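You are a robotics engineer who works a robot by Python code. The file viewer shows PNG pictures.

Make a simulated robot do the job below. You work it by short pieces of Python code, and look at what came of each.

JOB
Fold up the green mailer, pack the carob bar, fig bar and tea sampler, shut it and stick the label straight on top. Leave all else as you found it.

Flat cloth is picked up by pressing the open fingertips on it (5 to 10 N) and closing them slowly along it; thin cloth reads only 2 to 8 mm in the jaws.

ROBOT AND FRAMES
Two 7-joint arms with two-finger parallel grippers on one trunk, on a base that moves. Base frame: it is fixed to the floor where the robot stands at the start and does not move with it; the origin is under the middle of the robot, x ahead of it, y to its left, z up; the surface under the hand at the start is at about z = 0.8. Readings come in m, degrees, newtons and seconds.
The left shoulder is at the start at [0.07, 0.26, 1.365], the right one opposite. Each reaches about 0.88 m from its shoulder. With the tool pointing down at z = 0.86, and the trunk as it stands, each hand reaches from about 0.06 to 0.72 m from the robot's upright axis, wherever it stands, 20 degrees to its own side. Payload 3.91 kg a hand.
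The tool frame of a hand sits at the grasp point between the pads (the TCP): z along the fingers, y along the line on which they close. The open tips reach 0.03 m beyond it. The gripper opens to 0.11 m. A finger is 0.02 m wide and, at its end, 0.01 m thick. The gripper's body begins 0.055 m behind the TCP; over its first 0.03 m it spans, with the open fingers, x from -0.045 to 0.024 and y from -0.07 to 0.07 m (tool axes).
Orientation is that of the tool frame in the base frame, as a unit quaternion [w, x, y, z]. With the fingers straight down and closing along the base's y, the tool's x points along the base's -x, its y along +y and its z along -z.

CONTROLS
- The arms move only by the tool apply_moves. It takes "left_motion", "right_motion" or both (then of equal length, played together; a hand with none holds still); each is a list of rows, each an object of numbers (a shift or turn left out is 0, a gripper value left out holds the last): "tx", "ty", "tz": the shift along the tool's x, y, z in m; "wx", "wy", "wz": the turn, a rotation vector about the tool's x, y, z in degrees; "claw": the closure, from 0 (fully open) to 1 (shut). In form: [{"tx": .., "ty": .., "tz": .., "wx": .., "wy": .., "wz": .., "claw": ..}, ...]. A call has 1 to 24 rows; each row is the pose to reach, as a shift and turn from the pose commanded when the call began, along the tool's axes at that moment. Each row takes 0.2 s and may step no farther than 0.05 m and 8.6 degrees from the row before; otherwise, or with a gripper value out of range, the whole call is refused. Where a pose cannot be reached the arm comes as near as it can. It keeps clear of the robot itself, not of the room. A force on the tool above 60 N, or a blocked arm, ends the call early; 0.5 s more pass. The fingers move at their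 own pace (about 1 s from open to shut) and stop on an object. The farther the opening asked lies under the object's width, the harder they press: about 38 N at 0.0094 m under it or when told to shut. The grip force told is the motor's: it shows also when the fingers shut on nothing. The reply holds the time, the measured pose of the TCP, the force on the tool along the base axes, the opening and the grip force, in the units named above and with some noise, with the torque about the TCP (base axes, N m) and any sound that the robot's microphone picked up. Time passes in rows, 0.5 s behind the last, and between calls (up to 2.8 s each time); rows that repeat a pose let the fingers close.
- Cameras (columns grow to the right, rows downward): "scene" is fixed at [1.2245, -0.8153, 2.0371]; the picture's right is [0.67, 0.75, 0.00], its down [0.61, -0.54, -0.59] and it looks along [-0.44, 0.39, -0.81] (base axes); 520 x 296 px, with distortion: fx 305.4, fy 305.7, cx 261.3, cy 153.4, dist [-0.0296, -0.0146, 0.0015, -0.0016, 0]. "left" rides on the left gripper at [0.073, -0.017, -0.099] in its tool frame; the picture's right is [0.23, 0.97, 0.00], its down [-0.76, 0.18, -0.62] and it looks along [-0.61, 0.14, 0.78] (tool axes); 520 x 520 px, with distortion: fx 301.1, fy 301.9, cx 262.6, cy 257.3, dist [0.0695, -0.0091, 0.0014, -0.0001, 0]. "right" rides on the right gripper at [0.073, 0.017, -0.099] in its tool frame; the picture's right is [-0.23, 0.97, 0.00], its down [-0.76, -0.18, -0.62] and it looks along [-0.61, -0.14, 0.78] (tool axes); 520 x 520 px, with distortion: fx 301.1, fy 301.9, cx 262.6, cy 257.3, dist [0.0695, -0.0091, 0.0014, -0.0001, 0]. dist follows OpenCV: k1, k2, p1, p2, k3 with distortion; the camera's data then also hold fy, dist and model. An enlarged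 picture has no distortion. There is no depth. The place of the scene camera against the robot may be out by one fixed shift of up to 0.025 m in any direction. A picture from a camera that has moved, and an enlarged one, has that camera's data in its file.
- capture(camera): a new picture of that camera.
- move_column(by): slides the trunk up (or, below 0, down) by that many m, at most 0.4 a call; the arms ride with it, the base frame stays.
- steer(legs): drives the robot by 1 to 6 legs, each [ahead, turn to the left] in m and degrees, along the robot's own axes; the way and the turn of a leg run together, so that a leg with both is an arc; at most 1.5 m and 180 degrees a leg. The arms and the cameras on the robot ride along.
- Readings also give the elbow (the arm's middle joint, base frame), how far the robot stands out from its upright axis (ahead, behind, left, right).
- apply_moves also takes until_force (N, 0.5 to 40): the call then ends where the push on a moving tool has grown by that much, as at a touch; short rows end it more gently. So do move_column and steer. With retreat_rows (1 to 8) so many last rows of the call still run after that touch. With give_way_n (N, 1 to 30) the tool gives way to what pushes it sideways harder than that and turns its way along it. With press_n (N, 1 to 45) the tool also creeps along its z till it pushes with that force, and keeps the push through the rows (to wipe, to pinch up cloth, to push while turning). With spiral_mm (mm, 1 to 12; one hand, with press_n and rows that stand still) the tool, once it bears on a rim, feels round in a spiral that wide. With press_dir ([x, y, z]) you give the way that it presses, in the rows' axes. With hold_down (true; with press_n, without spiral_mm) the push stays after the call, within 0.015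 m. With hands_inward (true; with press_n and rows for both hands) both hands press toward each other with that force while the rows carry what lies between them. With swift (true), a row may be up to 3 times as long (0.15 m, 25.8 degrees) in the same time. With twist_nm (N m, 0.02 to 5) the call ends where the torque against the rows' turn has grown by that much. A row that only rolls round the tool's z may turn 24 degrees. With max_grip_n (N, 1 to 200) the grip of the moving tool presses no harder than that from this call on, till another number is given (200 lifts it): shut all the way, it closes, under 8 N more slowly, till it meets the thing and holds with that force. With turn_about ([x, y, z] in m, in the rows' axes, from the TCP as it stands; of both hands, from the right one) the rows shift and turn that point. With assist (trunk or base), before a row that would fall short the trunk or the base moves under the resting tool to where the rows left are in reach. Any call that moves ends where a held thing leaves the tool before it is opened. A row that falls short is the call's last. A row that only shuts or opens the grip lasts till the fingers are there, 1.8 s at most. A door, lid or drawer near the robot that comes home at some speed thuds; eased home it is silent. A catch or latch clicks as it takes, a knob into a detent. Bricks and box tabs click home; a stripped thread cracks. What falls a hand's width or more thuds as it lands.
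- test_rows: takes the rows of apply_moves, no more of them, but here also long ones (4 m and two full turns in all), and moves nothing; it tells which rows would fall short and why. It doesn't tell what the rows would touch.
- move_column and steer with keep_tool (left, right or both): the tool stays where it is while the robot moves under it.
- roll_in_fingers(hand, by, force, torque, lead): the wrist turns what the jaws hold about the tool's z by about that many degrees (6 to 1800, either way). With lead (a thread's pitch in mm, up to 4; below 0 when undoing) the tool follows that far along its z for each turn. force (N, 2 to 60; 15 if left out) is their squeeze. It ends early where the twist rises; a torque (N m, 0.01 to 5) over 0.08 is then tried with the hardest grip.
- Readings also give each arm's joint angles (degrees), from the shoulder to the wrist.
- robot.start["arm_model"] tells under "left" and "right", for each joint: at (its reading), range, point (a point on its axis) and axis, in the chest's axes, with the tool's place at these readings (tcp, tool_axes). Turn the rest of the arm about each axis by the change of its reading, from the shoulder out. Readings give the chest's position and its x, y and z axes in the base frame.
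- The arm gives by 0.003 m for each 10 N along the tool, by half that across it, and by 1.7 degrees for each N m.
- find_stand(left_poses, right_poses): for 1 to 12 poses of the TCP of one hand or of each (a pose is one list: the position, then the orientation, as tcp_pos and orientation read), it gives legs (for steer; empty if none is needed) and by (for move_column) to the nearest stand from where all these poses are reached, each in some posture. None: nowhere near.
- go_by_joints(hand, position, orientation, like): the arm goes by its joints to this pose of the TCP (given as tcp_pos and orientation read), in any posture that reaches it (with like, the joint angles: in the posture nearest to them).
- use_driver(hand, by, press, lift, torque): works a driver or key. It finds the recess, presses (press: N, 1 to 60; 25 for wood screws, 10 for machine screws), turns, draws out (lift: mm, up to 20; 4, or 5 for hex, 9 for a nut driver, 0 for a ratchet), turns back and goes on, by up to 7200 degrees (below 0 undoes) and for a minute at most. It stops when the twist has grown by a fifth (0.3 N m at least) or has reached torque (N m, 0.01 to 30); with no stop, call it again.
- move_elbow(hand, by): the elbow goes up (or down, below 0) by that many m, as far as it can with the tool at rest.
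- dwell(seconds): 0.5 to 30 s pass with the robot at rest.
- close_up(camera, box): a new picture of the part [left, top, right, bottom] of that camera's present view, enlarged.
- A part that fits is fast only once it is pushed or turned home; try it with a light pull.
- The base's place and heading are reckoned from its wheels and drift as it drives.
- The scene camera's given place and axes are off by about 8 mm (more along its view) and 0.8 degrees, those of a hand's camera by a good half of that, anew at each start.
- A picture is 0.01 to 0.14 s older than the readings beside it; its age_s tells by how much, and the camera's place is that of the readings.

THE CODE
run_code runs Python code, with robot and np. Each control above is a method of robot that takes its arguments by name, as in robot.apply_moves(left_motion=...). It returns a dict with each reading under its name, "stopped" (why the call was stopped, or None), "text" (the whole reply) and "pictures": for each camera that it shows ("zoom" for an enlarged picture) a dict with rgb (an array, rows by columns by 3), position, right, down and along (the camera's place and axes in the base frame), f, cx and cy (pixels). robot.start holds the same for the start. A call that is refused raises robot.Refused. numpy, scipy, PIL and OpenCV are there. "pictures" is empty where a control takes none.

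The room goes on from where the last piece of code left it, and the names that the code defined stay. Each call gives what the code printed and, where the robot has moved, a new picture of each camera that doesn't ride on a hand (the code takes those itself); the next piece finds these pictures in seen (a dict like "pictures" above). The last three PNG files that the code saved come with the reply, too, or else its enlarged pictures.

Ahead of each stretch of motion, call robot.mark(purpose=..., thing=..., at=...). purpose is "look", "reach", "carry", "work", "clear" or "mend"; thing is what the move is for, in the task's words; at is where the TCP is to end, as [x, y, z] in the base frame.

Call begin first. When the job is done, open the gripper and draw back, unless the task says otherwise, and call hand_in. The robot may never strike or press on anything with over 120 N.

Request:
begin()

```text
The code runs in /workdir/runs/start0.
clock: 0.0
left_tcp_pos: [0.4561, -0.0345, 1.0486]
left_orientation: [0.001, 0.0, 1.0, 0.0]
left_contact_force: [-0.8, 0.1, 0.5]
left_torque: [0.01, -0.01, 0.0]
left_opening: 0.1099
left_finger_force: 0.1
left_joint angles: [106.6, -11.7, -125.7, 94.7, -49.9, 13.3, -164.1]
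left_elbow: [0.4254, 0.1595, 1.4547]
right_tcp_pos: [0.3351, -0.495, 0.9713]
right_orientation: [0.0, 0.0, 1.0, 0.0]
right_contact_force: [-0.4, 0.4, 0.1]
right_torque: [-0.01, -0.02, -0.04]
right_opening: 0.1098
right_finger_force: 0.1
right_joint angles: [-61.0, 114.6, 13.9, 118.1, -40.4, -9.9, 129.9]
right_elbow: [0.2258, -0.5986, 1.4147]
trunk travel left (down, up): [-0.875, 0.065]
robot x, y, heading: [-0.0012, 0.0007, -0.0]
stands out: [0.503, 0.284, 0.327, 0.683]
chest position: [0.0005, -0.0003, 1.3644]
chest axes: [[1.0, 0.0, -0.0002], [0.0, 1.0, 0.0003], [0.0002, -0.0003, 1.0]]
at 0 s; pictures: scene
```

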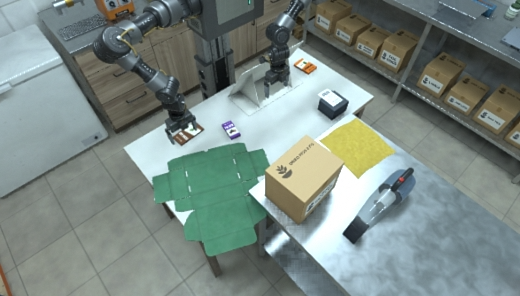

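```python
import numpy as np
from PIL import Image
print(robot.start.keys())
print(robot.start['arm_model'])
def save(p,name):
    Image.fromarray(p['rgb']).save(name)
r=robot.close_up(camera='scene',box=[130,110,300,280]); print(r['text']); z1=r['pictures']['zoom']; save(z1,'z1.png')
r=robot.capture(camera='left'); L0=r['pictures']['left']; save(L0,'l.png')
r=robot.capture(camera='right'); R0=r['pictures']['right']; save(R0,'r.png')
print({k:v for k,v in R0.items() if k!='rgb'})
print({k:v for k,v in z1.items() if k!='rgb'},z1['rgb'].shape)
```

```text
dict_keys(['stopped', 'text', 'clock', 'left_tcp_pos', 'left_orientation', 'left_contact_force', 'left_torque', 'left_opening', 'left_finger_force', 'left_joint angles', 'left_elbow', 'right_tcp_pos', 'right_orientation', 'right_contact_force', 'right_torque', 'right_opening', 'right_finger_force', 'right_joint angles', 'right_elbow', 'trunk travel left (down, up)', 'robot x, y, heading', 'stands out', 'chest position', 'chest axes', 'pictures', 'arm_model'])
{'left': {'at': [106.63, -11.66, -125.66, 94.73, -49.95, 13.28, -164.08], 'range': [[-66.0, 170.0], [-23.0, 147.0], [-147.0, 147.0], [2.0, 144.0], [-84.0, 84.0], [-115.0, 115.0], [-172.0, 172.0]], 'point': [[0.0698, 0.1882, 0.0], [0.0698, 0.2605, 0.0], [0.1763, 0.2376, 0.0319], [0.4252, 0.1594, 0.0874], [0.4385, -0.0291, -0.0509], [0.4556, -0.034, -0.1263], [0.4556, -0.034, -0.1813]], 'axis': [[0.0, -1.0, 0.0003], [-0.2864, 0.0003, 0.9581], [-0.9383, 0.202, -0.2805], [0.3456, 0.5707, -0.7449], [-0.9359, 0.2669, -0.2297], [0.2742, 0.9617, 0.0002], [0.0, -0.0002, 1.0]], 'slides': [False, False, False, False, False, False, False], 'tcp': [0.4556, -0.0339, -0.3163], 'tool_axes': [[-1.0, 0.0, 0.0], [0.0, 1.0, 0.0002], [0.0, 0.0002, -1.0]]}, 'right': {'at': [-61.05, 114.6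, 13.95, 118.05, -40.36, -9.87, 129.95], 'range': [[-66.0, 170.0], [-23.0, 147.0], [-147.0, 147.0], [2.0, 144.0], [-84.0, 84.0], [-115.0, 115.0], [-172.0, 172.0]], 'point': [[0.0698, -0.1874, 0.0001], [0.0698, -0.2598, 0.0002], [0.1111, -0.363, 0.0231], [0.2281, -0.6007, 0.0535], [0.3435, -0.5044, -0.126], [0.335, -0.4942, -0.2024], [0.335, -0.4942, -0.2574]], 'axis': [[0.0, -1.0, 0.0003], [-0.4842, 0.0002, 0.8749], [0.3643, -0.9092, 0.2018], [0.6553, 0.4042, 0.6381], [0.6327, -0.7553, -0.1713], [0.7666, 0.6421, 0.0001], [0.0001, 0.0, -1.0]], 'slides': [False, False, False, False, False, False, False], 'tcp': [0.335, -0.4942, -0.3924], 'tool_axes': [[-1.0, -0.0001, -0.0001], [-0.0001, 1.0, 0.0], [0.0001, 0.0, -1.0]]}}
1.72 times; it has an f, cx and cy of its own
{'position': array([ 0.2621, -0.4787,  1.0701]), 'right': array([0.2267, 0.974 , 0.0016]), 'down': array([ 0.7609, -0.1781,  0.624 ]), 'along': array([ 0.6081, -0.1402, -0.7814]), 'f': 301.1, 'cx': 262.6, 'cy': 257.3, 'fy': 301.9, 'dist': array([ 0.0695, -0.0091,  0.0014, -0.0001,  0.    ]), 'model': 'radial', 'age_s': 0.043}
{'position': array([ 1.2245, -0.8153,  2.0371]), 'right': array([0.6655, 0.7464, 0.    ]), 'down': array([ 0.6052, -0.5396, -0.5853]), 'along': array([-0.4368,  0.3895, -0.8108]), 'f': 526.6, 'cx': 340.5, 'cy': 75.3, 'age_s': 0.114} (295, 520, 3)
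at 0 s; pictures: z1.png, l.png, r.png
```

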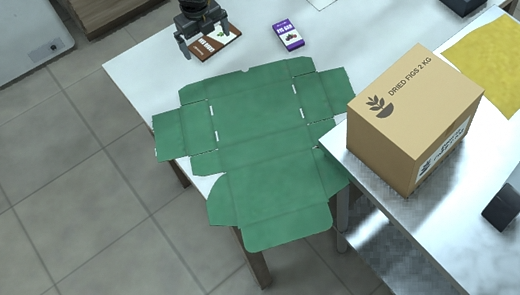

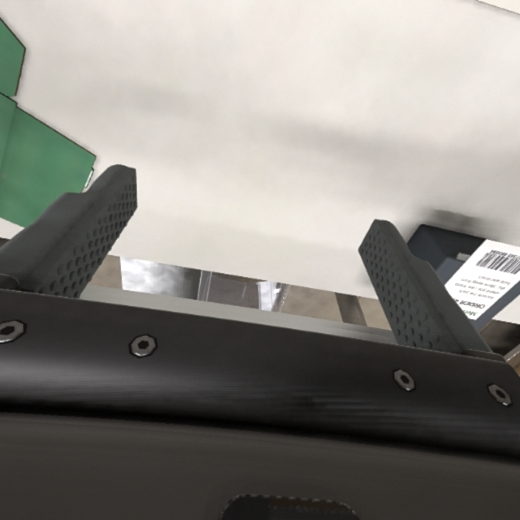

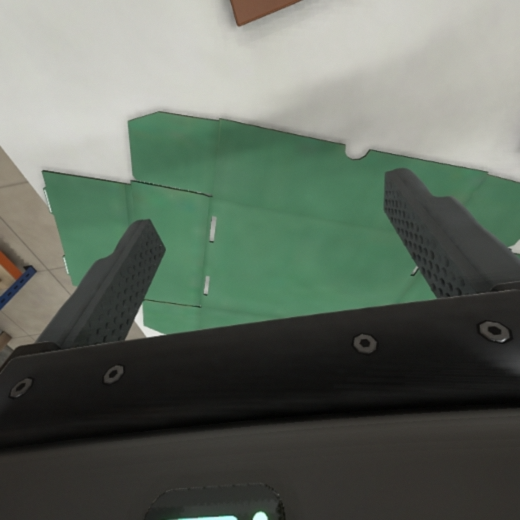

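```python
def zoom(cam,box,name):
    r=robot.close_up(camera=cam,box=box); p=r['pictures']['zoom']; save(p,name); print(name,r['text'],p['rgb'].shape); return p
za=zoom('scene',[145,135,285,215],'za.png')
zb=zoom('scene',[145,180,285,260],'zb.png')
zc=zoom('scene',[215,40,375,140],'zc.png')
```

```text
za.png 3.68 times; it has an f, cx and cy of its own (295, 520, 3)
zb.png 3.67 times; it has an f, cx and cy of its own (295, 520, 3)
zc.png 2.91 times; it has an f, cx and cy of its own (295, 520, 3)
at 0 s; pictures: za.png, zb.png, zc.png
```

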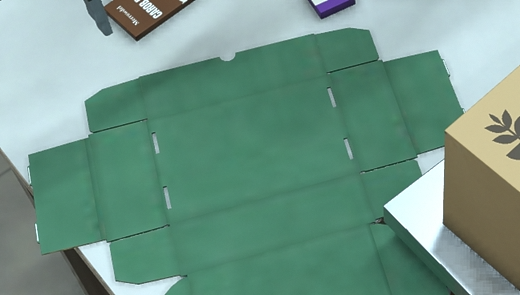

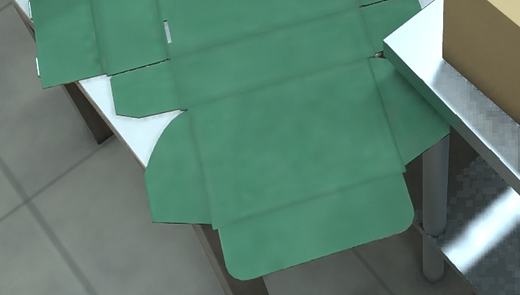

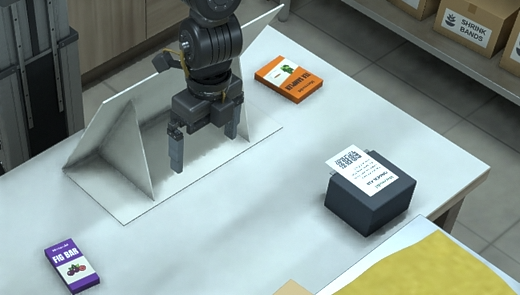

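```python
z1=zoom('scene',[285,52,330,78],'za.png')
z2=zoom('scene',[160,112,250,150],'zb.png')
z3=zoom('scene',[305,82,365,122],'zc.png')
```

```text
za.png 11.12 times; it has an f, cx and cy of its own (295, 520, 3)
zb.png 5.76 times; it has an f, cx and cy of its own (295, 520, 3)
zc.png 7.29 times; it has an f, cx and cy of its own (295, 520, 3)
at 0 s; pictures: za.png, zb.png, zc.png
```

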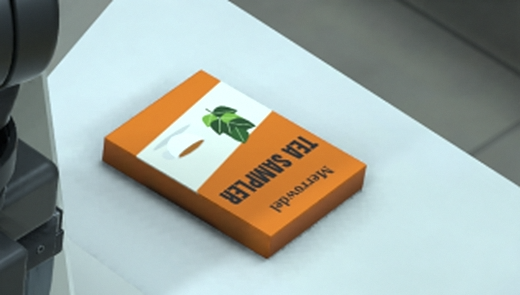

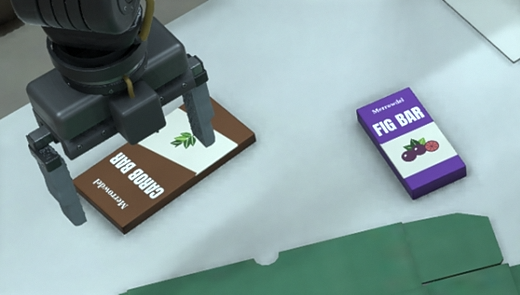

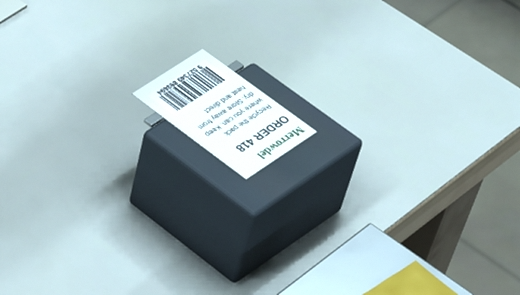

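```python
z4=zoom('scene',[215,45,305,120],'za.png')
z5=zoom('scene',[240,100,440,250],'zb.png')
z6=zoom('scene',[20,0,240,125],'zc.png')
```

```text
za.png 3.90 times; it has an f, cx and cy of its own (295, 520, 3)
zb.png 1.94 times; it has an f, cx and cy of its own (295, 520, 3)
zc.png 2.24 times; it has an f, cx and cy of its own (295, 520, 3)
at 0 s; pictures: za.png, zb.png, zc.png
```

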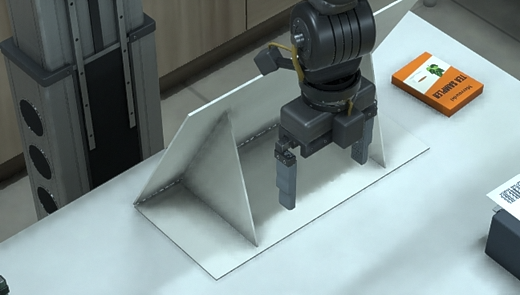

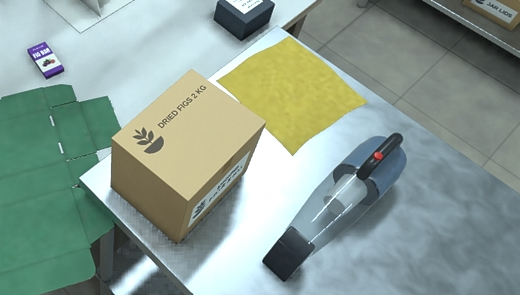

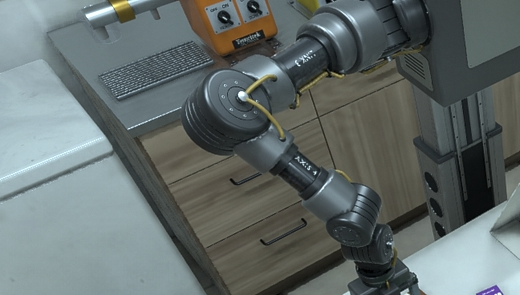

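```python
import cv2
from scipy.spatial.transform import Rotation as Rot
def K_of(p):
    return np.array([[p['f'],0,p['cx']],[0,p.get('fy',p['f']),p['cy']],[0,0,1.]]), (np.array(p['dist'],float) if 'dist' in p else np.zeros(5))
def Rm(p):
    M=np.stack([p['right'],p['down'],p['along']],1).astype(float)
    u,s,vt=np.linalg.svd(M); return u@vt
def ray(p,u,v):
    K,d=K_of(p)
    xy=cv2.undistortPoints(np.array([[[u,v]]],float),K,d)[0,0]
    w=Rm(p)@np.array([xy[0],xy[1],1]); return np.array(p['position'],float), w/np.linalg.norm(w)
def onz(p,u,v,z):
    o,w=ray(p,u,v); return o+w*(z-o[2])/w[2]
def proj(p,P):
    P=np.atleast_2d(np.array(P,float)); K,d=K_of(p)
    Q=(P-p['position'])@Rm(p)
    x=Q[:,0]/Q[:,2]; y=Q[:,1]/Q[:,2]; r2=x*x+y*y
    k1,k2,p1,p2,k3=d
    rad=1+k1*r2+k2*r2*r2+k3*r2**3
    xd=x*rad+2*p1*x*y+p2*(r2+2*x*x); yd=y*rad+p1*(r2+2*y*y)+2*p2*x*y
    uv=np.stack([K[0,0]*xd+K[0,2],K[1,1]*yd+K[1,2]],1)
    uv[(Q[:,2]<=0.01)|(r2>2.5)]=-1e4
    return uv
def tri(*obs):
    A=np.zeros((3,3));b=np.zeros(3);rs=[]
    for p,u,v in obs:
        o,w=ray(p,u,v); M=np.eye(3)-np.outer(w,w); A+=M;b+=M@o; rs.append((o,M))
    X=np.linalg.solve(A,b); return X,[float(np.linalg.norm(M@(X-o))) for o,M in rs]
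def ortho(ps,x0,x1,y0,y1,z,res=0.001,grid=0.05):
    # picture up = +x, picture right = -y
    if isinstance(ps,dict): ps=[ps]
    xs=np.arange(x1,x0,-res); ys=np.arange(y1,y0,-res)
    X,Y=np.meshgrid(xs,ys,indexing='ij')
    P=np.stack([X.ravel(),Y.ravel(),np.full(X.size,z)],1)
    out=np.zeros(X.shape+(3,),np.uint8)
    for p in ps:
        uv=proj(p,P).astype(np.float32)
        mx=uv[:,0].reshape(X.shape);my=uv[:,1].reshape(X.shape)
        im=cv2.remap(p['rgb'],mx,my,cv2.INTER_CUBIC)
        h,w=p['rgb'].shape[:2]
        ok=(mx>1)&(mx<w-2)&(my>1)&(my<h-2)
        out[ok]=im[ok]
    out=np.ascontiguousarray(out)
    if grid:
        for gx in np.arange(np.ceil(x0/grid)*grid,x1,grid):
            i=int(round((x1-gx)/res)); cv2.line(out,(0,i),(12,i),(255,0,0),1); cv2.putText(out,'%.2f'%gx,(14,i+4),0,0.35,(255,0,0),1)
            for gy in np.arange(np.ceil(y0/grid)*grid,y1,grid):
                j=int(round((y1-gy)/res)); cv2.drawMarker(out,(j,i),(255,0,0),cv2.MARKER_CROSS,5,1)
        for gy in np.arange(np.ceil(y0/grid)*grid,y1,grid):
            j=int(round((y1-gy)/res)); cv2.putText(out,'%.2f'%gy,(j-16,12),0,0.35,(255,0,0),1)
    return out
def sv(a,n): Image.fromarray(a).save(n)
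def tiles(x0,y0,x1,y1,w=86,h=48,cam='scene'):
    ps=[]
    for v in range(y0,y1,h-6):
        for u in range(x0,x1,w-8):
            ps.append(robot.close_up(camera=cam,box=[u,v,min(u+w,520),min(v+h,296)])['pictures']['zoom'])
    return ps
S0=robot.capture(camera='scene')['pictures']['scene']
T0=tiles(110,40,390,270)
print(len(T0))
sv(ortho([S0]+T0,0.05,1.05,-0.8,0.55,0.8,res=0.00125),'o1.png')
sv(ortho([R0],0.25,0.8,-0.8,-0.1,0.8,res=0.001),'o2.png')
sv(ortho([S0]+T0,0.25,0.9,-0.8,-0.1,0.8,res=0.001),'o3.png')
```

```text
24
at 0 s; pictures: o1.png, o2.png, o3.png
```

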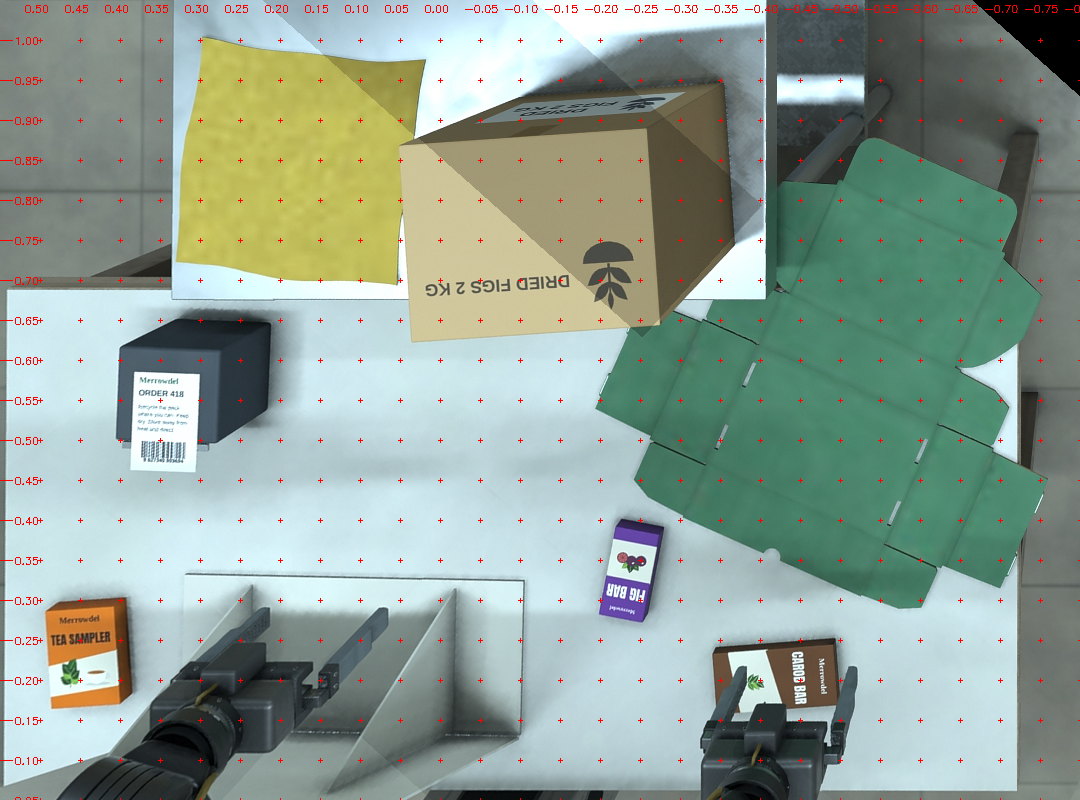

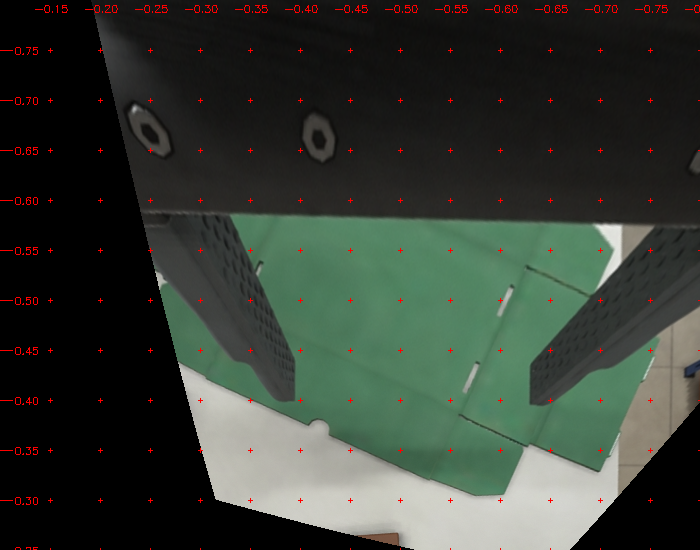

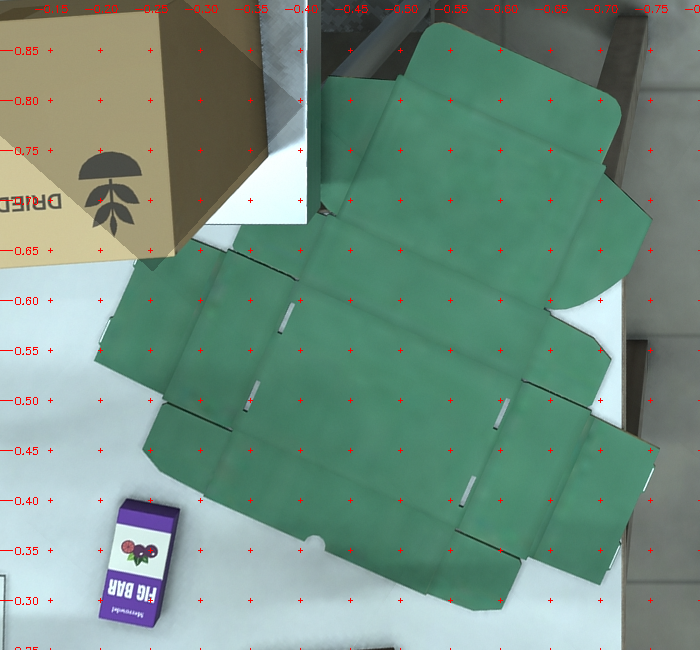

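```python
ra=zoom('right',[30,90,260,320],'za.png')
rb=zoom('right',[300,100,520,320],'zb.png')
la=zoom('left',[0,10,230,240],'zc.png')
```

```text
za.png 2.30 times; it has an f, cx and cy of its own (520, 520, 3)
zb.png 2.40 times; it has an f, cx and cy of its own (520, 520, 3)
zc.png 2.35 times; it has an f, cx and cy of its own (520, 520, 3)
at 0 s; pictures: za.png, zb.png, zc.png
```

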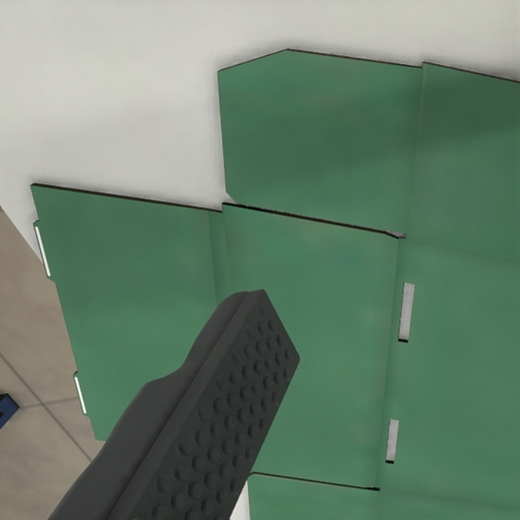

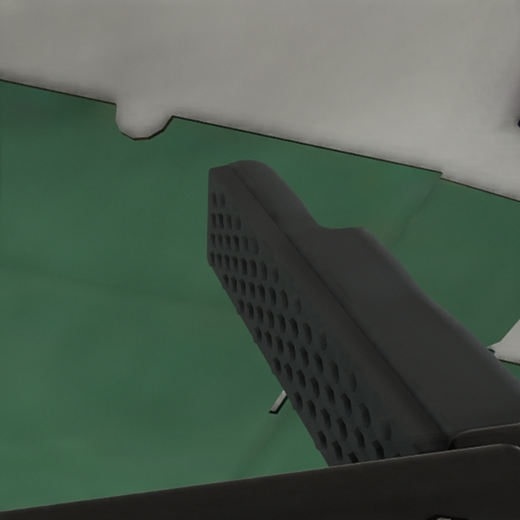

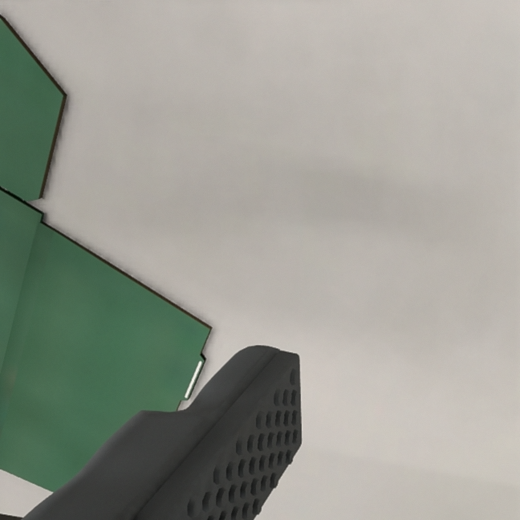

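```python
z1=zoom('scene',[100,20,290,160],'za.png')
z2=zoom('scene',[225,160,315,215],'zb.png')
z3=zoom('scene',[140,160,215,225],'zc.png')
```

```text
za.png 2.07 times; it has an f, cx and cy of its own (295, 520, 3)
zb.png 5.36 times; it has an f, cx and cy of its own (295, 520, 3)
zc.png 4.52 times; it has an f, cx and cy of its own (295, 520, 3)
at 0 s; pictures: za.png, zb.png, zc.png
```

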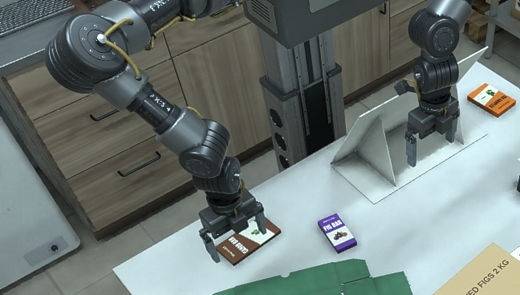

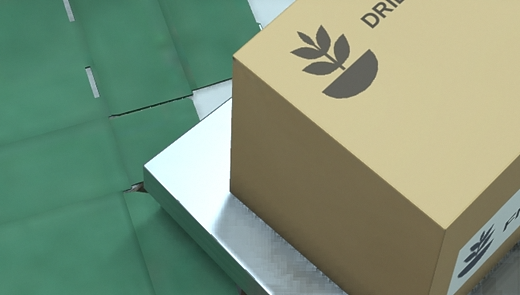

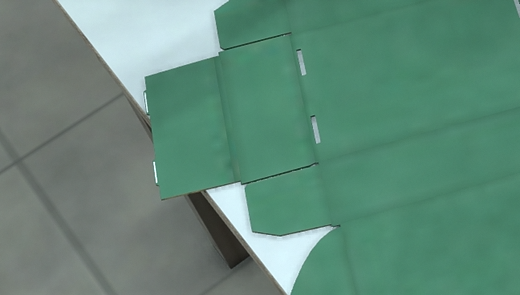

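```python
sa=zoom('scene',[145,140,231,188],'za.png')
sb=zoom('scene',[205,132,291,180],'zb.png')
sc=zoom('scene',[225,190,311,275],'zc.png')
```

```text
za.png 6.02 times; it has an f, cx and cy of its own (295, 520, 3)
zb.png 6.04 times; it has an f, cx and cy of its own (295, 520, 3)
zc.png 3.45 times; it has an f, cx and cy of its own (295, 520, 3)
at 0 s; pictures: za.png, zb.png, zc.png
```

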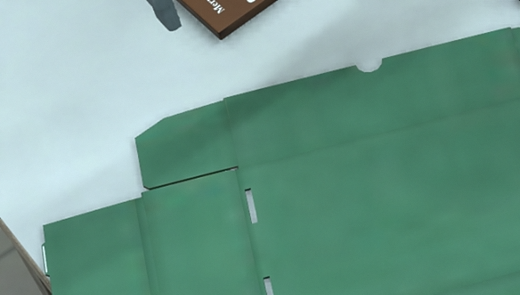

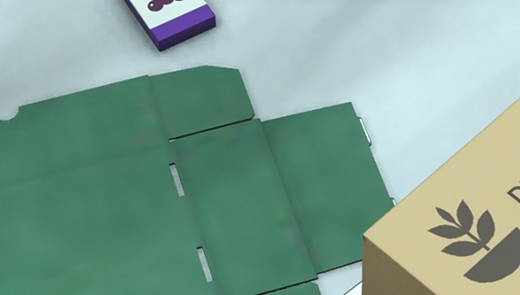

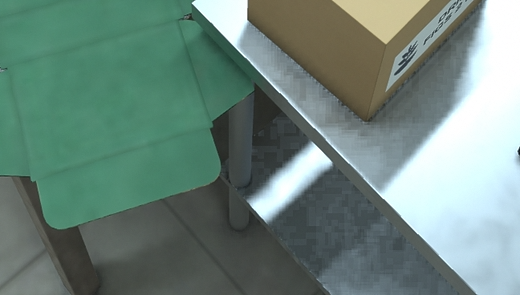

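```python
np.set_printoptions(precision=4,suppress=True,linewidth=150)
pairs={'R inner front corner':((sa,43,225),(ra,32,184)),
'R ear tip a':((sa,136,138),(ra,218,71)),
'R ear tip b':((sa,164,118),(ra,288,50)),
'front wall R corner':((sa,224,97),(ra,423,63)),
'R side front corner':((sa,141,193),(ra,223,204)),
'base FR':((sa,238,168),(ra,404,237)),
'slot R1 front':((sa,248,188),(ra,409,283)),
'notch R':((sa,357,67),(rb,117,104)),
'notch L':((sa,382,59),(rb,172,117)),
'front wall L corner':((sb,148,75),(rb,442,173)),
'L inner front corner':((sb,352,102),(la,211,328)),
'L ear tip a':((sb,239,69),(la,65,95)),
'L side front corner':((sb,259,119),(la,44,213)),
}
for k,(a,b) in pairs.items():
    X,e=tri(a,b); print(k,X,np.round(e,4),onz(*a,0.8)[:2],onz(*b,0.8)[:2])
print('leg bottom',onz(sc,239,224,0))
for z in (0.85,0.88,0.9,0.92): print(z,onz(sc,191,3,z))
print('white table leg',onz(sc,90,290,0))
# table far edge in left cam
for uv in ((122,257),(250,279),(375,299)): print(onz(L0,*uv,0.8))
for uv in ((0,215),(50,275),(117,267)): pass
```

```text
R inner front corner [ 0.3246 -0.6969  0.8074] [0.0044 0.0044] [ 0.3152 -0.699 ] [ 0.3288 -0.6985]
R ear tip a [ 0.303  -0.6004  0.8114] [0.0028 0.0028] [ 0.2923 -0.6005] [ 0.3062 -0.6031]
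R ear tip b [ 0.302  -0.573   0.8127] [0.0029 0.0029] [ 0.2904 -0.5729] [ 0.3054 -0.5749]
front wall R corner [ 0.317  -0.527   0.8151] [0.0012 0.0012] [ 0.3052 -0.5246] [ 0.3207 -0.5286]
R side front corner [ 0.3498 -0.6247  0.8095] [0.0032 0.0032] [ 0.3407 -0.6256] [ 0.3545 -0.6269]
base FR [ 0.3804 -0.5562  0.8113] [0.0011 0.0011] [ 0.372  -0.5548] [ 0.386  -0.5585]
slot R1 front [ 0.4016 -0.561   0.8116] [0.0009 0.0009] [ 0.3934 -0.5594] [ 0.4082 -0.5638]
notch R [ 0.3616 -0.4292  0.812 ] [0.0007 0.0007] [ 0.3531 -0.4246] [ 0.3661 -0.4276]
notch L [ 0.3701 -0.4101  0.8138] [0.0013 0.0013] [ 0.3602 -0.4041] [ 0.3757 -0.4079]
front wall L corner [ 0.415  -0.3103  0.8127] [0.0022 0.0022] [ 0.4056 -0.3027] [ 0.4223 -0.3048]
L inner front corner [ 0.5465 -0.2005  0.8117] [0.0022 0.0022] [ 0.5415 -0.193 ] [ 0.5508 -0.2073]
L ear tip a [ 0.4595 -0.2477  0.8134] [0.0008 0.0008] [ 0.4518 -0.2411] [ 0.462  -0.2561]
L side front corner [ 0.5089 -0.2678  0.811 ] [0.0008 0.0008] [ 0.5032 -0.2624] [ 0.5125 -0.2755]
leg bottom [ 0.7501 -0.3853  0.    ]
0.85 [ 0.6984 -0.4236  0.85  ]
0.88 [ 0.7117 -0.4335  0.88  ]
0.9 [ 0.7205 -0.4401  0.9   ]
0.92 [ 0.7294 -0.4467  0.92  ]
white table leg [ 0.657  -0.6726  0.    ]
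[ 0.6969 -0.1881  0.8   ]
[0.6982 0.0019 0.8   ]
[0.6948 0.2109 0.8   ]
at 0 s; pictures: none, as the robot has not moved
```

```python
def ortho2(ps,C,th,u0,u1,v0,v1,z,res=0.0006,grid=0.02,enh=True):
    if isinstance(ps,dict): ps=[ps]
    c,s=np.cos(np.radians(th)),np.sin(np.radians(th))
    us=np.arange(u1,u0,-res); vs=np.arange(v1,v0,-res)
    U,V=np.meshgrid(us,vs,indexing='ij')
    P=np.stack([C[0]+c*U.ravel()-s*V.ravel(),C[1]+s*U.ravel()+c*V.ravel(),np.full(U.size,z)],1)
    out=np.zeros(U.shape+(3,),np.uint8)
    for p in ps:
        uv=proj(p,P).astype(np.float32)
        mx=uv[:,0].reshape(U.shape);my=uv[:,1].reshape(U.shape)
        im=cv2.remap(p['rgb'],mx,my,cv2.INTER_CUBIC)
        h,w=p['rgb'].shape[:2]
        ok=(mx>1)&(mx<w-2)&(my>1)&(my<h-2)
        out[ok]=im[ok]
    if enh: out=np.clip((out.astype(float)-25)*1.5,0,255).astype(np.uint8)
    out=np.ascontiguousarray(out)
    if grid:
        for gx in np.arange(np.ceil(u0/grid)*grid,u1,grid):
            i=int(round((u1-gx)/res)); cv2.putText(out,'%d'%round(gx*1000),(2,i+4),0,0.35,(255,0,0),1)
            for gy in np.arange(np.ceil(v0/grid)*grid,v1,grid):
                j=int(round((v1-gy)/res)); cv2.circle(out,(j,i),1,(255,0,0),-1)
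        for gy in np.arange(np.ceil(v0/grid)*grid,v1,grid):
            j=int(round((v1-gy)/res)); cv2.putText(out,'%d'%round(gy*1000),(j-12,12),0,0.33,(255,0,0),1)
    return out
FR=onz(sa,238,168,0.812); FL=onz(sb,170,141,0.812); print(FR,FL,np.linalg.norm(FL-FR),np.degrees(np.arctan2(*(FL-FR)[[1,0]]))-90)
th0=np.degrees(np.arctan2(*(FL-FR)[[1,0]]))-90
C0=(FR+FL)/2+0.08*np.array([np.cos(np.radians(th0)),np.sin(np.radians(th0)),0]); print(C0)
sv(ortho2([S0]+T0,C0,th0,-0.18,0.40,-0.31,0.31,0.812,res=0.00055),'o1.png')
```

```text
[ 0.3803 -0.5573  0.812 ] [ 0.4789 -0.3364  0.812 ] 0.24194959429152027 -24.04198343457368
[ 0.5027 -0.4794  0.812 ]
at 0 s; pictures: o1.png
```

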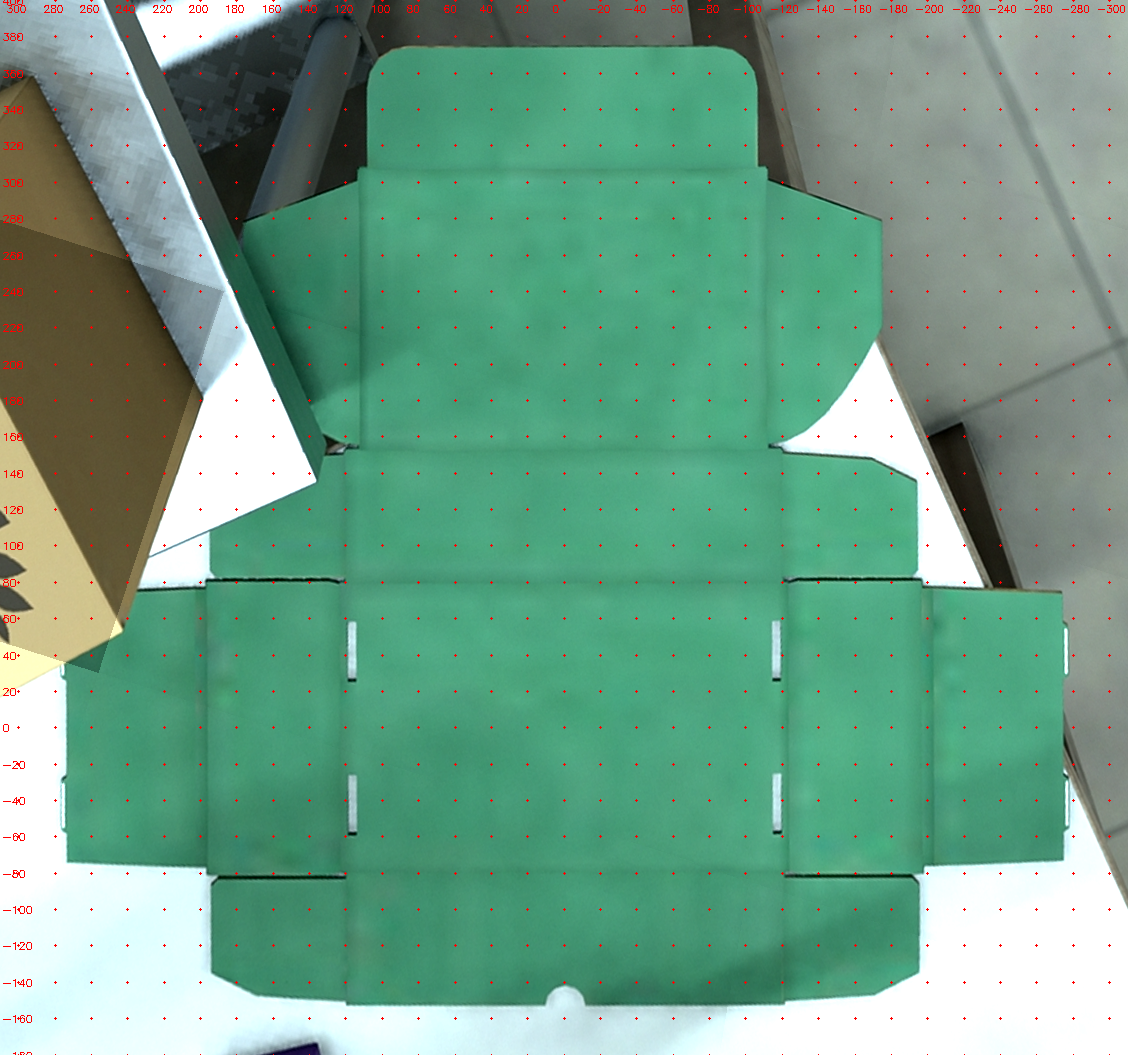

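```python
def onplane(p,u,v,n,d):
    o,w=ray(p,u,v); n=np.array(n,float); return o+w*(d-n@o)/(n@w)
ZT=0.811
a=onz(z4,134,206,ZT); b=onz(z4,216,279,ZT); c=onz(z4,429,148,ZT); print('stand',a,b,c)
print('stand top R',onplane(z4,188,113,[0,1,0],a[1]), 'top L',onplane(z4,418,0,[0,1,0],c[1]))
zz=zoom('scene',[150,0,300,110],'za.png')
sv(ortho([S0],-1.3,0.3,-1.3,1.3,0.0,res=0.003,grid=0.2),'o1.png')
sv(ortho([S0],-1.3,0.3,-1.3,1.3,0.9,res=0.003,grid=0.2),'o2.png')
```

```text
stand [ 0.1411 -0.1054  0.811 ] [ 0.3311 -0.1095  0.811 ] [0.3412 0.308  0.811 ]
stand top R [ 0.2863 -0.1054  1.0708] top L [0.2848 0.308  1.04  ]
za.png 2.63 times; it has an f, cx and cy of its own (295, 520, 3)
at 0 s; pictures: za.png, o1.png, o2.png
```

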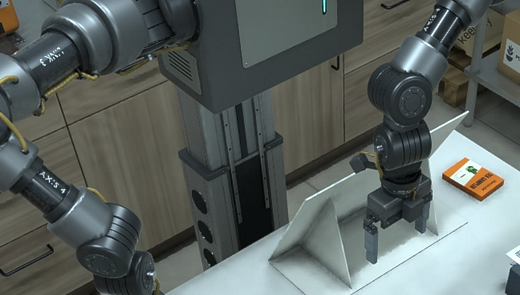

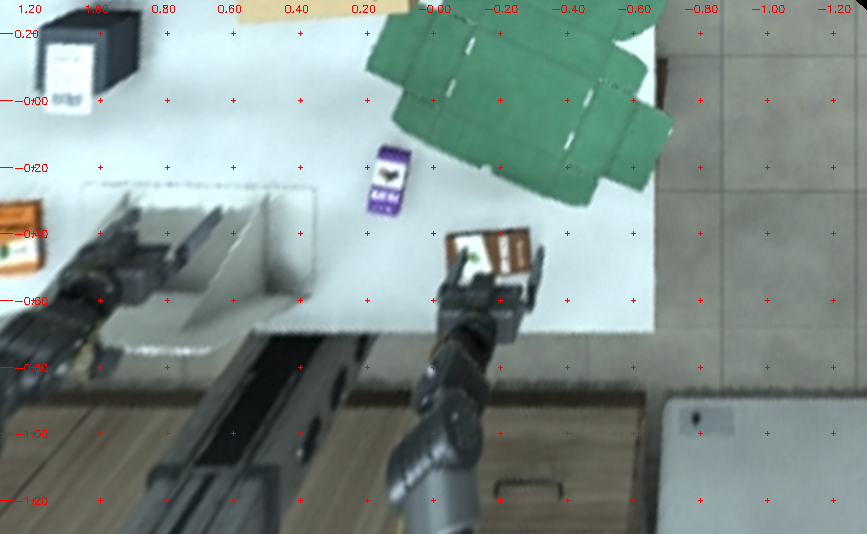

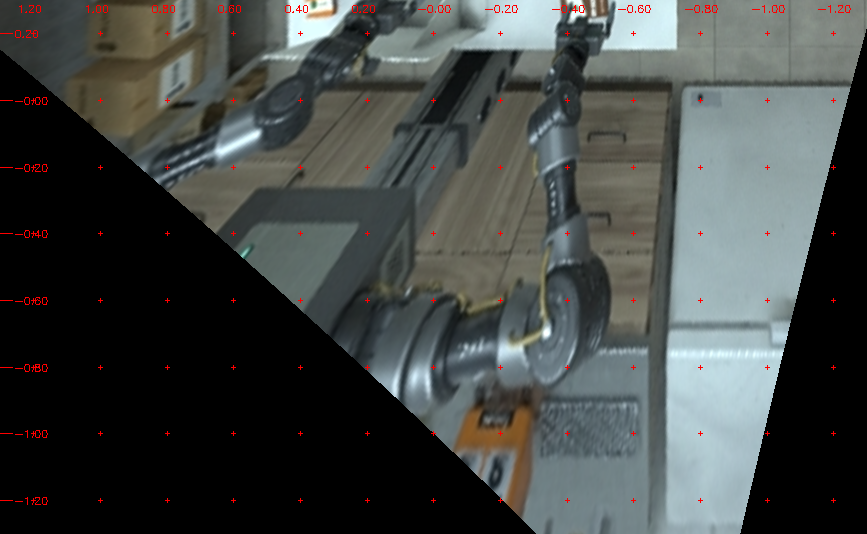

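```python
from scipy.optimize import least_squares
def sympair(p,a,b):
    f=lambda q: np.r_[proj(p,[q[0],-q[1],q[2]])[0]-a,proj(p,[q[0],q[1],q[2]])[0]-b]
    s=least_squares(f,[0,0.1,1.0]); return s.x,s.fun
print('collar',sympair(zz,(203,179),(283,137)))
print('chest bottom front',sympair(zz,(218,116),(335,58)))
x,_=sympair(zz,(203,179),(283,137)); print('collar rear',onz(zz,179,153,x[2]))
x,_=sympair(zz,(218,116),(335,58)); print('chest rear',onz(zz,161,72,x[2]))
AM=robot.start['arm_model']
def fk(hand,q,full=False):
    m=AM[hand]; R=np.eye(3); t=np.zeros(3); pts=[]; axs=[]
    for i in range(7):
        a=np.array(m['axis'][i]); a=a/np.linalg.norm(a); p=np.array(m['point'][i])
        pts.append(R@p+t); axs.append(R@a)
        Ri=Rot.from_rotvec(a*np.radians(q[i]-m['at'][i])).as_matrix()
        t=R@(p-Ri@p)+t; R=R@Ri
    P=R@np.array(m['tcp'])+t; Rt=R@np.array(m['tool_axes']).T
    return (P,Rt,np.array(pts),np.array(axs)) if full else (P,Rt)
for h in ('left','right'):
    P,Rt,pts,axs=fk(h,[0,0,0,0,0,0,0],True); print(h,P,'\n',Rt,'\n',pts,'\n',axs)
```

```text
collar (array([-0.068 ,  0.1117,  0.9109]), array([-0.0612, -0.1173,  0.0642,  0.1232]))
chest bottom front (array([0.0877, 0.1419, 1.1595]), array([-0.1687, -0.3457,  0.1814,  0.3717]))
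collar rear [-0.178  -0.0992  0.9109]
chest rear [-0.1005 -0.1404  1.1595]
left [ 0.0701  0.2603 -0.878 ] 
 [[-1.      0.      0.0002]
 [ 0.      1.     -0.0003]
 [-0.0002 -0.0003 -1.    ]] 
 [[ 0.0698  0.1882  0.    ]
 [ 0.0698  0.2605 -0.    ]
 [ 0.0699  0.2605 -0.1135]
 [ 0.101   0.2604 -0.3785]
 [ 0.07    0.2603 -0.6106]
 [ 0.07    0.2603 -0.688 ]
 [ 0.07    0.2603 -0.743 ]] 
 [[ 0.     -1.      0.0003]
 [ 1.      0.      0.0002]
 [-0.0002  0.0003  1.    ]
 [ 0.     -1.      0.0002]
 [ 1.      0.0001  0.0001]
 [ 0.0001 -1.      0.0003]
 [-0.0002  0.0003  1.    ]]
right [ 0.0699 -0.2601 -0.8778] 
 [[-1.     -0.0002  0.0003]
 [-0.0002  1.     -0.0003]
 [-0.0003 -0.0003 -1.    ]] 
 [[ 0.0698 -0.1874  0.0001]
 [ 0.0697 -0.2598  0.0002]
 [ 0.0697 -0.2598 -0.1133]
 [ 0.1008 -0.2599 -0.3782]
 [ 0.0698 -0.26   -0.6102]
 [ 0.0698 -0.26   -0.6878]
 [ 0.0699 -0.26   -0.7428]] 
 [[ 0.     -1.      0.0003]
 [-1.     -0.0001 -0.0002]
 [ 0.0002 -0.0003 -1.    ]
 [ 0.0001 -1.      0.0003]
 [-1.     -0.0001 -0.0002]
 [ 0.     -1.      0.0003]
 [ 0.0003 -0.0003 -1.    ]]
at 0 s; pictures: none, as the robot has not moved
```

```python
import time
LO=np.array([r[0] for r in AM['left']['range']]); HI=np.array([r[1] for r in AM['left']['range']])
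_A={h:np.array([np.array(a)/np.linalg.norm(a) for a in AM[h]['axis']]) for h in AM}
_P={h:np.array(AM[h]['point']) for h in AM}
def rod(a,t):
    Kx=np.array([[0,-a[2],a[1]],[a[2],0,-a[0]],[-a[1],a[0],0]]); return np.eye(3)+np.sin(t)*Kx+(1-np.cos(t))*Kx@Kx
def fk(hand,q,full=False):
    m=AM[hand]; R=np.eye(3); t=np.zeros(3); pts=np.zeros((7,3)); axs=np.zeros((7,3))
    for i in range(7):
        a=_A[hand][i]; p=_P[hand][i]
        pts[i]=R@p+t; axs[i]=R@a
        Ri=rod(a,np.radians(q[i]-m['at'][i])); t=R@(p-Ri@p)+t; R=R@Ri
    P=R@np.array(m['tcp'])+t; Rt=R@np.array(m['tool_axes']).T
    return (P,Rt,pts,axs) if full else (P,Rt)
def ik(hand,P,R,q0,it=80,mg=3):
    q=np.array(q0,float)
    for k in range(it):
        p,r,pts,axs=fk(hand,q,True)
        e=np.r_[P-p,0.25*Rot.from_matrix(R@r.T).as_rotvec()]
        if np.linalg.norm(e)<3e-4: break
        J=np.vstack([np.cross(axs,p-pts).T,0.25*axs.T])
        for _ in range(2):
            dq=np.degrees(J.T@np.linalg.solve(J@J.T+1e-4*np.eye(6),e))
            bad=((q<=LO+mg+1e-6)&(dq<0))|((q>=HI-mg-1e-6)&(dq>0))
            if not bad.any(): break
            J=J.copy(); J[:,bad]=0
        dq*=min(1,20/np.abs(dq).max())
        q=np.clip(q+dq,LO+mg,HI-mg)
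    return q,np.linalg.norm(e)
def Rz(d): return Rot.from_euler('z',d,degrees=True).as_matrix()
def Ry(d): return Rot.from_euler('y',d,degrees=True).as_matrix()
def Rx(d): return Rot.from_euler('x',d,degrees=True).as_matrix()
RD=np.diag([-1.,1,-1])
def ori(yaw=0,fw=0,lf=0):
    # fingers down, yawed, then leaned so that they point ahead (fw) and to the left (lf)
    v=np.array([lf,-fw,0.]); return Rot.from_rotvec(np.radians(v)).as_matrix()@Rz(yaw)@RD
rng=np.random.default_rng(0)
def best_ik(hand,P,R,n=6):
    out=[]
    for q0 in [[30,40,-30,70,-20,-50,0],[20,70,-50,70,-40,-20,90],[20,70,-50,70,-40,-20,-90],AM[hand]['at']]+[rng.uniform(LO,HI) for _ in range(n-4)]:
        q,e=ik(hand,P,R,q0)
        if e<1e-3: out.append(q)
    if not out: return None
    return max(out,key=lambda q:np.min(np.minimum(q-LO,HI-q)))
keys=[('left','hold',(0.03,0.07,0.03),ori(0,0,-15)),
('right','front lift',(-0.097,-0.06,0.03),ori(90)),
('right','front over',(0.01,-0.06,0.07),ori(90)),
('right','hook wing',(0.2,-0.17,0.0),ori(0,25,45)),
('right','behind back',(0.10,-0.08,0.08),ori(0,0,40)),
('right','back ear',(0.10,-0.17,0.05),ori(0)),
('left','back ear',(0.10,0.17,0.05),ori(0)),
('left','side lift',(0,0.25,0.03),ori(0)),
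('left','side up',(0,0.10,0.16),ori(0)),
('right','side lift',(0,-0.25,0.03),ori(0)),
('right','lid top',(0.10,-0.05,0.27),ori(0,30,20))]
for D in (0.42,0.47,0.52):
  for low in (0,0.1,0.18):
    s=''
    for h,n,p,R in keys:
        q=best_ik(h,np.array([D+p[0],p[1],ZT+p[2]-(1.3644-low)]),R,4)
        s+=' %s:%s'%(n[:8],'--' if q is None else int(q[3]))
    print(D,low,s)
```

```text
0.42 0  hold:83 front li:101 front ov:89 hook win:43 behind b:76 back ear:81 back ear:81 side lif:99 side up:111 side lif:99 lid top:118
0.42 0.1  hold:99 front li:118 front ov:103 hook win:69 behind b:92 back ear:89 back ear:89 side lif:112 side up:119 side lif:112 lid top:--
0.42 0.18  hold:-- front li:128 front ov:111 hook win:81 behind b:100 back ear:97 back ear:97 side lif:-- side up:122 side lif:-- lid top:--
0.47 0  hold:71 front li:93 front ov:77 hook win:11 behind b:59 back ear:68 back ear:68 side lif:89 side up:-- side lif:89 lid top:104
0.47 0.1  hold:88 front li:109 front ov:92 hook win:51 behind b:77 back ear:73 back ear:73 side lif:101 side up:110 side lif:101 lid top:--
0.47 0.18  hold:96 front li:119 front ov:99 hook win:65 behind b:86 back ear:82 back ear:82 side lif:110 side up:112 side lif:110 lid top:--
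0.52 0  hold:54 front li:83 front ov:61 hook win:-- behind b:22 back ear:52 back ear:52 side lif:78 side up:84 side lif:78 lid top:91
0.52 0.1  hold:74 front li:100 front ov:78 hook win:14 behind b:58 back ear:53 back ear:53 side lif:88 side up:-- side lif:87 lid top:97
0.52 0.18  hold:83 front li:109 front ov:86 hook win:43 behind b:69 back ear:64 back ear:64 side lif:98 side up:-- side lif:98 lid top:95
at 0 s; pictures: none, as the robot has not moved
```

```python
from scipy.spatial.transform import Slerp
from scipy.interpolate import PchipInterpolator
ST={'last':robot.start}
def q2R(q): return Rot.from_quat([q[1],q[2],q[3],q[0]]).as_matrix()
def R2q(R):
    q=Rot.from_matrix(R).as_quat(); return [float(q[3]),float(q[0]),float(q[1]),float(q[2])]
def meas(h,r=None):
    r=r or ST['last']; return np.array(r[h+'_tcp_pos'],float),q2R(r[h+'_orientation'])
CMD={h:meas(h) for h in ('left','right')}; CLAW={'left':0.,'right':0.}
def sync(*hs):
    for h in hs or ('left','right'): CMD[h]=meas(h)
def show(r,hs=('left','right')):
    print('t',r['clock'],'stopped:',r['stopped'])
    for h in hs:
        print(' ',h,np.array(r[h+'_tcp_pos']),'F',r[h+'_contact_force'],'T',r[h+'_torque'],'open',r[h+'_opening'],'grip',r[h+'_finger_force'],'q',np.round(r[h+'_joint angles']).astype(int),'elb',np.round(r[h+'_elbow'],2))
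    ex=[l for l in r['text'].split('\n') if not any(l.startswith(k) for k in ('left_','right_','clock','trunk travel','robot x','stands out','chest'))]
    if ex: print('  >>',' | '.join(ex))
def op2c(o): return float(np.clip(1-o/0.11,0,1))
def dense(h,wps,start=None,c0=None,m=40):
    P,R=start or CMD[h]; c=CLAW[h] if c0 is None else c0
    Ps=[P];Rs=[R];cs=[c]
    for w in wps:
        Ps.append(np.array(w[0],float)); Rs.append(w[1] if len(w)>1 and w[1] is not None else Rs[-1]); cs.append(w[2] if len(w)>2 and w[2] is not None else cs[-1])
    return np.array(Ps),Rs,np.array(cs)
def plan(h,wps,step=0.04,ang=7.5,smooth=True,n=None,ease=True):
    Ps,Rs,cs=dense(h,wps)
    d=[max(np.linalg.norm(Ps[i+1]-Ps[i])/step,np.degrees(Rot.from_matrix(Rs[i].T@Rs[i+1]).magnitude())/ang,abs(cs[i+1]-cs[i])/0.25,1e-3) for i in range(len(Ps)-1)]
    s=np.r_[0,np.cumsum(d)]
    fP=PchipInterpolator(s,Ps) if (smooth and len(s)>2) else (lambda t:np.stack([np.interp(t,s,Ps[:,k]) for k in range(3)],-1))
    fR=Slerp(s,Rot.from_matrix(np.array(Rs)))
    N=n or max(1,int(np.ceil(s[-1]+(1 if ease and s[-1]>2 else 0))))
    while True:
        w=np.ones(N)
        if ease and N>3: w[0]=0.6; w[-1]=0.4
        t=np.minimum(np.cumsum(w)/w.sum()*s[-1],s[-1])
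        out=[(np.array(fP(x)),fR(x).as_matrix(),float(np.interp(x,s,cs))) for x in t]
        prev=[CMD[h]]+[(o[0],o[1]) for o in out[:-1]]
        if all(np.linalg.norm(o[0]-p[0])<0.049 and np.degrees(Rot.from_matrix(p[1].T@o[1]).magnitude())<8.5 for o,p in zip(out,prev)): return out
        N+=1
def rows_of(h,poses):
    P0,R0_=CMD[h]; rows=[]
    for P,R,c in poses:
        t=R0_.T@(P-P0); w=np.degrees(Rot.from_matrix(R0_.T@R).as_rotvec())
        row=dict(tx=float(t[0]),ty=float(t[1]),tz=float(t[2]),wx=float(w[0]),wy=float(w[1]),wz=float(w[2]))
        if c is not None: row['claw']=float(np.clip(c,0,1))
        rows.append(row)
    return rows
def play(left=None,right=None,quiet=False,**kw):
    seq={h:list(p) for h,p in (('left',left),('right',right)) if p}
    N=max(len(p) for p in seq.values())
    for h in seq: seq[h]+= [seq[h][-1]]*(N-len(seq[h]))
    nc=int(np.ceil(N/24)); k=int(np.ceil(N/nc))
    for i in range(0,N,k):
        args={h+'_motion':rows_of(h,p[i:i+k]) for h,p in seq.items()}
        r=robot.apply_moves(**args,**kw); ST['last']=r
        for h,p in seq.items():
            e=p[min(i+k,N)-1]
            if e[2] is not None: CLAW[h]=e[2]
            if r['stopped'] or 'press_n' in kw or 'give_way_n' in kw: CMD[h]=meas(h)
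            else:
                CMD[h]=(e[0],e[1]); err=meas(h)[0]-e[0]
                if np.linalg.norm(err)>0.003: print('  !! off by',h,err)
        if r['stopped']: break
    if not quiet: show(r,list(seq))
    return r
def test(left=None,right=None):
    seq={h:list(p) for h,p in (('left',left),('right',right)) if p}
    N=max(len(p) for p in seq.values())
    for h in seq: seq[h]+= [seq[h][-1]]*(N-len(seq[h]))
    idx=np.unique(np.linspace(0,N-1,min(N,24)).round().astype(int))
    r=robot.test_rows(**{h+'_motion':rows_of(h,[p[i] for i in idx]) for h,p in seq.items()}); print('TEST',N,'rows:',r['text']); return r
def mark(p,t,at): robot.mark(purpose=p,thing=t,at=[float(x) for x in at])
def cap(c): return robot.capture(camera=c)['pictures'][c]
pl=plan('left',[((0.45,0.08,1.16),RD)])
test(left=pl)
```

```text
TEST 5 rows: every row is in reach
at 0 s; pictures: scene
```

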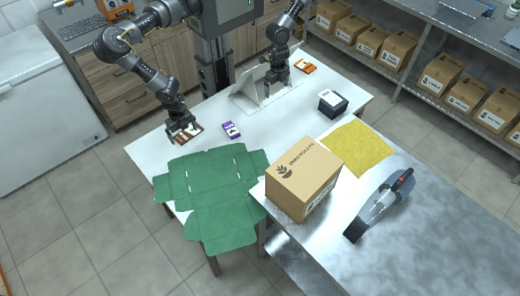

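```python
mark('reach','green mailer',(0.45,0.08,1.16))
r=play(left=pl)
L1=cap('left'); R1=cap('right'); S1=cap('scene'); r1=r
mark('reach','green mailer',(0.12,0.08,1.16))
r=robot.steer(legs=[[-0.33,0]]); ST['last']=r; sync(); show(r); print(r['robot x, y, heading'],r['stands out'])
L2=cap('left'); R2=cap('right'); S2=cap('scene'); r2=r
save(L2,'l.png'); save(R2,'r.png')
zz=zoom('scene',[100,0,300,150],'za.png')
```

```text
!! off by left [0.0033 0.0001 0.0017]
t 1.6 stopped: None
  left [0.4533 0.0801 1.1617] F [0.1, 0.3, 0.1] T [0.01, 0.0, 0.01] open 0.1099 grip 0.1 q [ 122    8 -122  114  -53   18 -166] elb [0.4  0.28 1.55]
  >> left joints allow a turn about the tool's z of: [10.0, -340.0]
t 4.5 stopped: None
  left [0.117  0.0813 1.1602] F [-0.3, -0.3, -0.2] T [0.0, -0.02, -0.02] open 0.1099 grip 0.0 q [ 122    7 -122  114  -53   18 -166] elb [0.06 0.28 1.55]
  right [ 0.0028 -0.4954  0.972 ] F [-0.4, 0.7, -0.3] T [0.0, 0.02, -0.01] open 0.1098 grip 0.1 q [-61 115  14 118 -40 -10 130] elb [-0.11 -0.6   1.42]
[-0.3385, -0.0012, 0.4] [0.5, 0.284, 0.359, 0.683]
za.png 1.92 times; it has an f, cx and cy of its own (295, 520, 3)
at 4 s; pictures: scene, l.png, r.png, za.png
```

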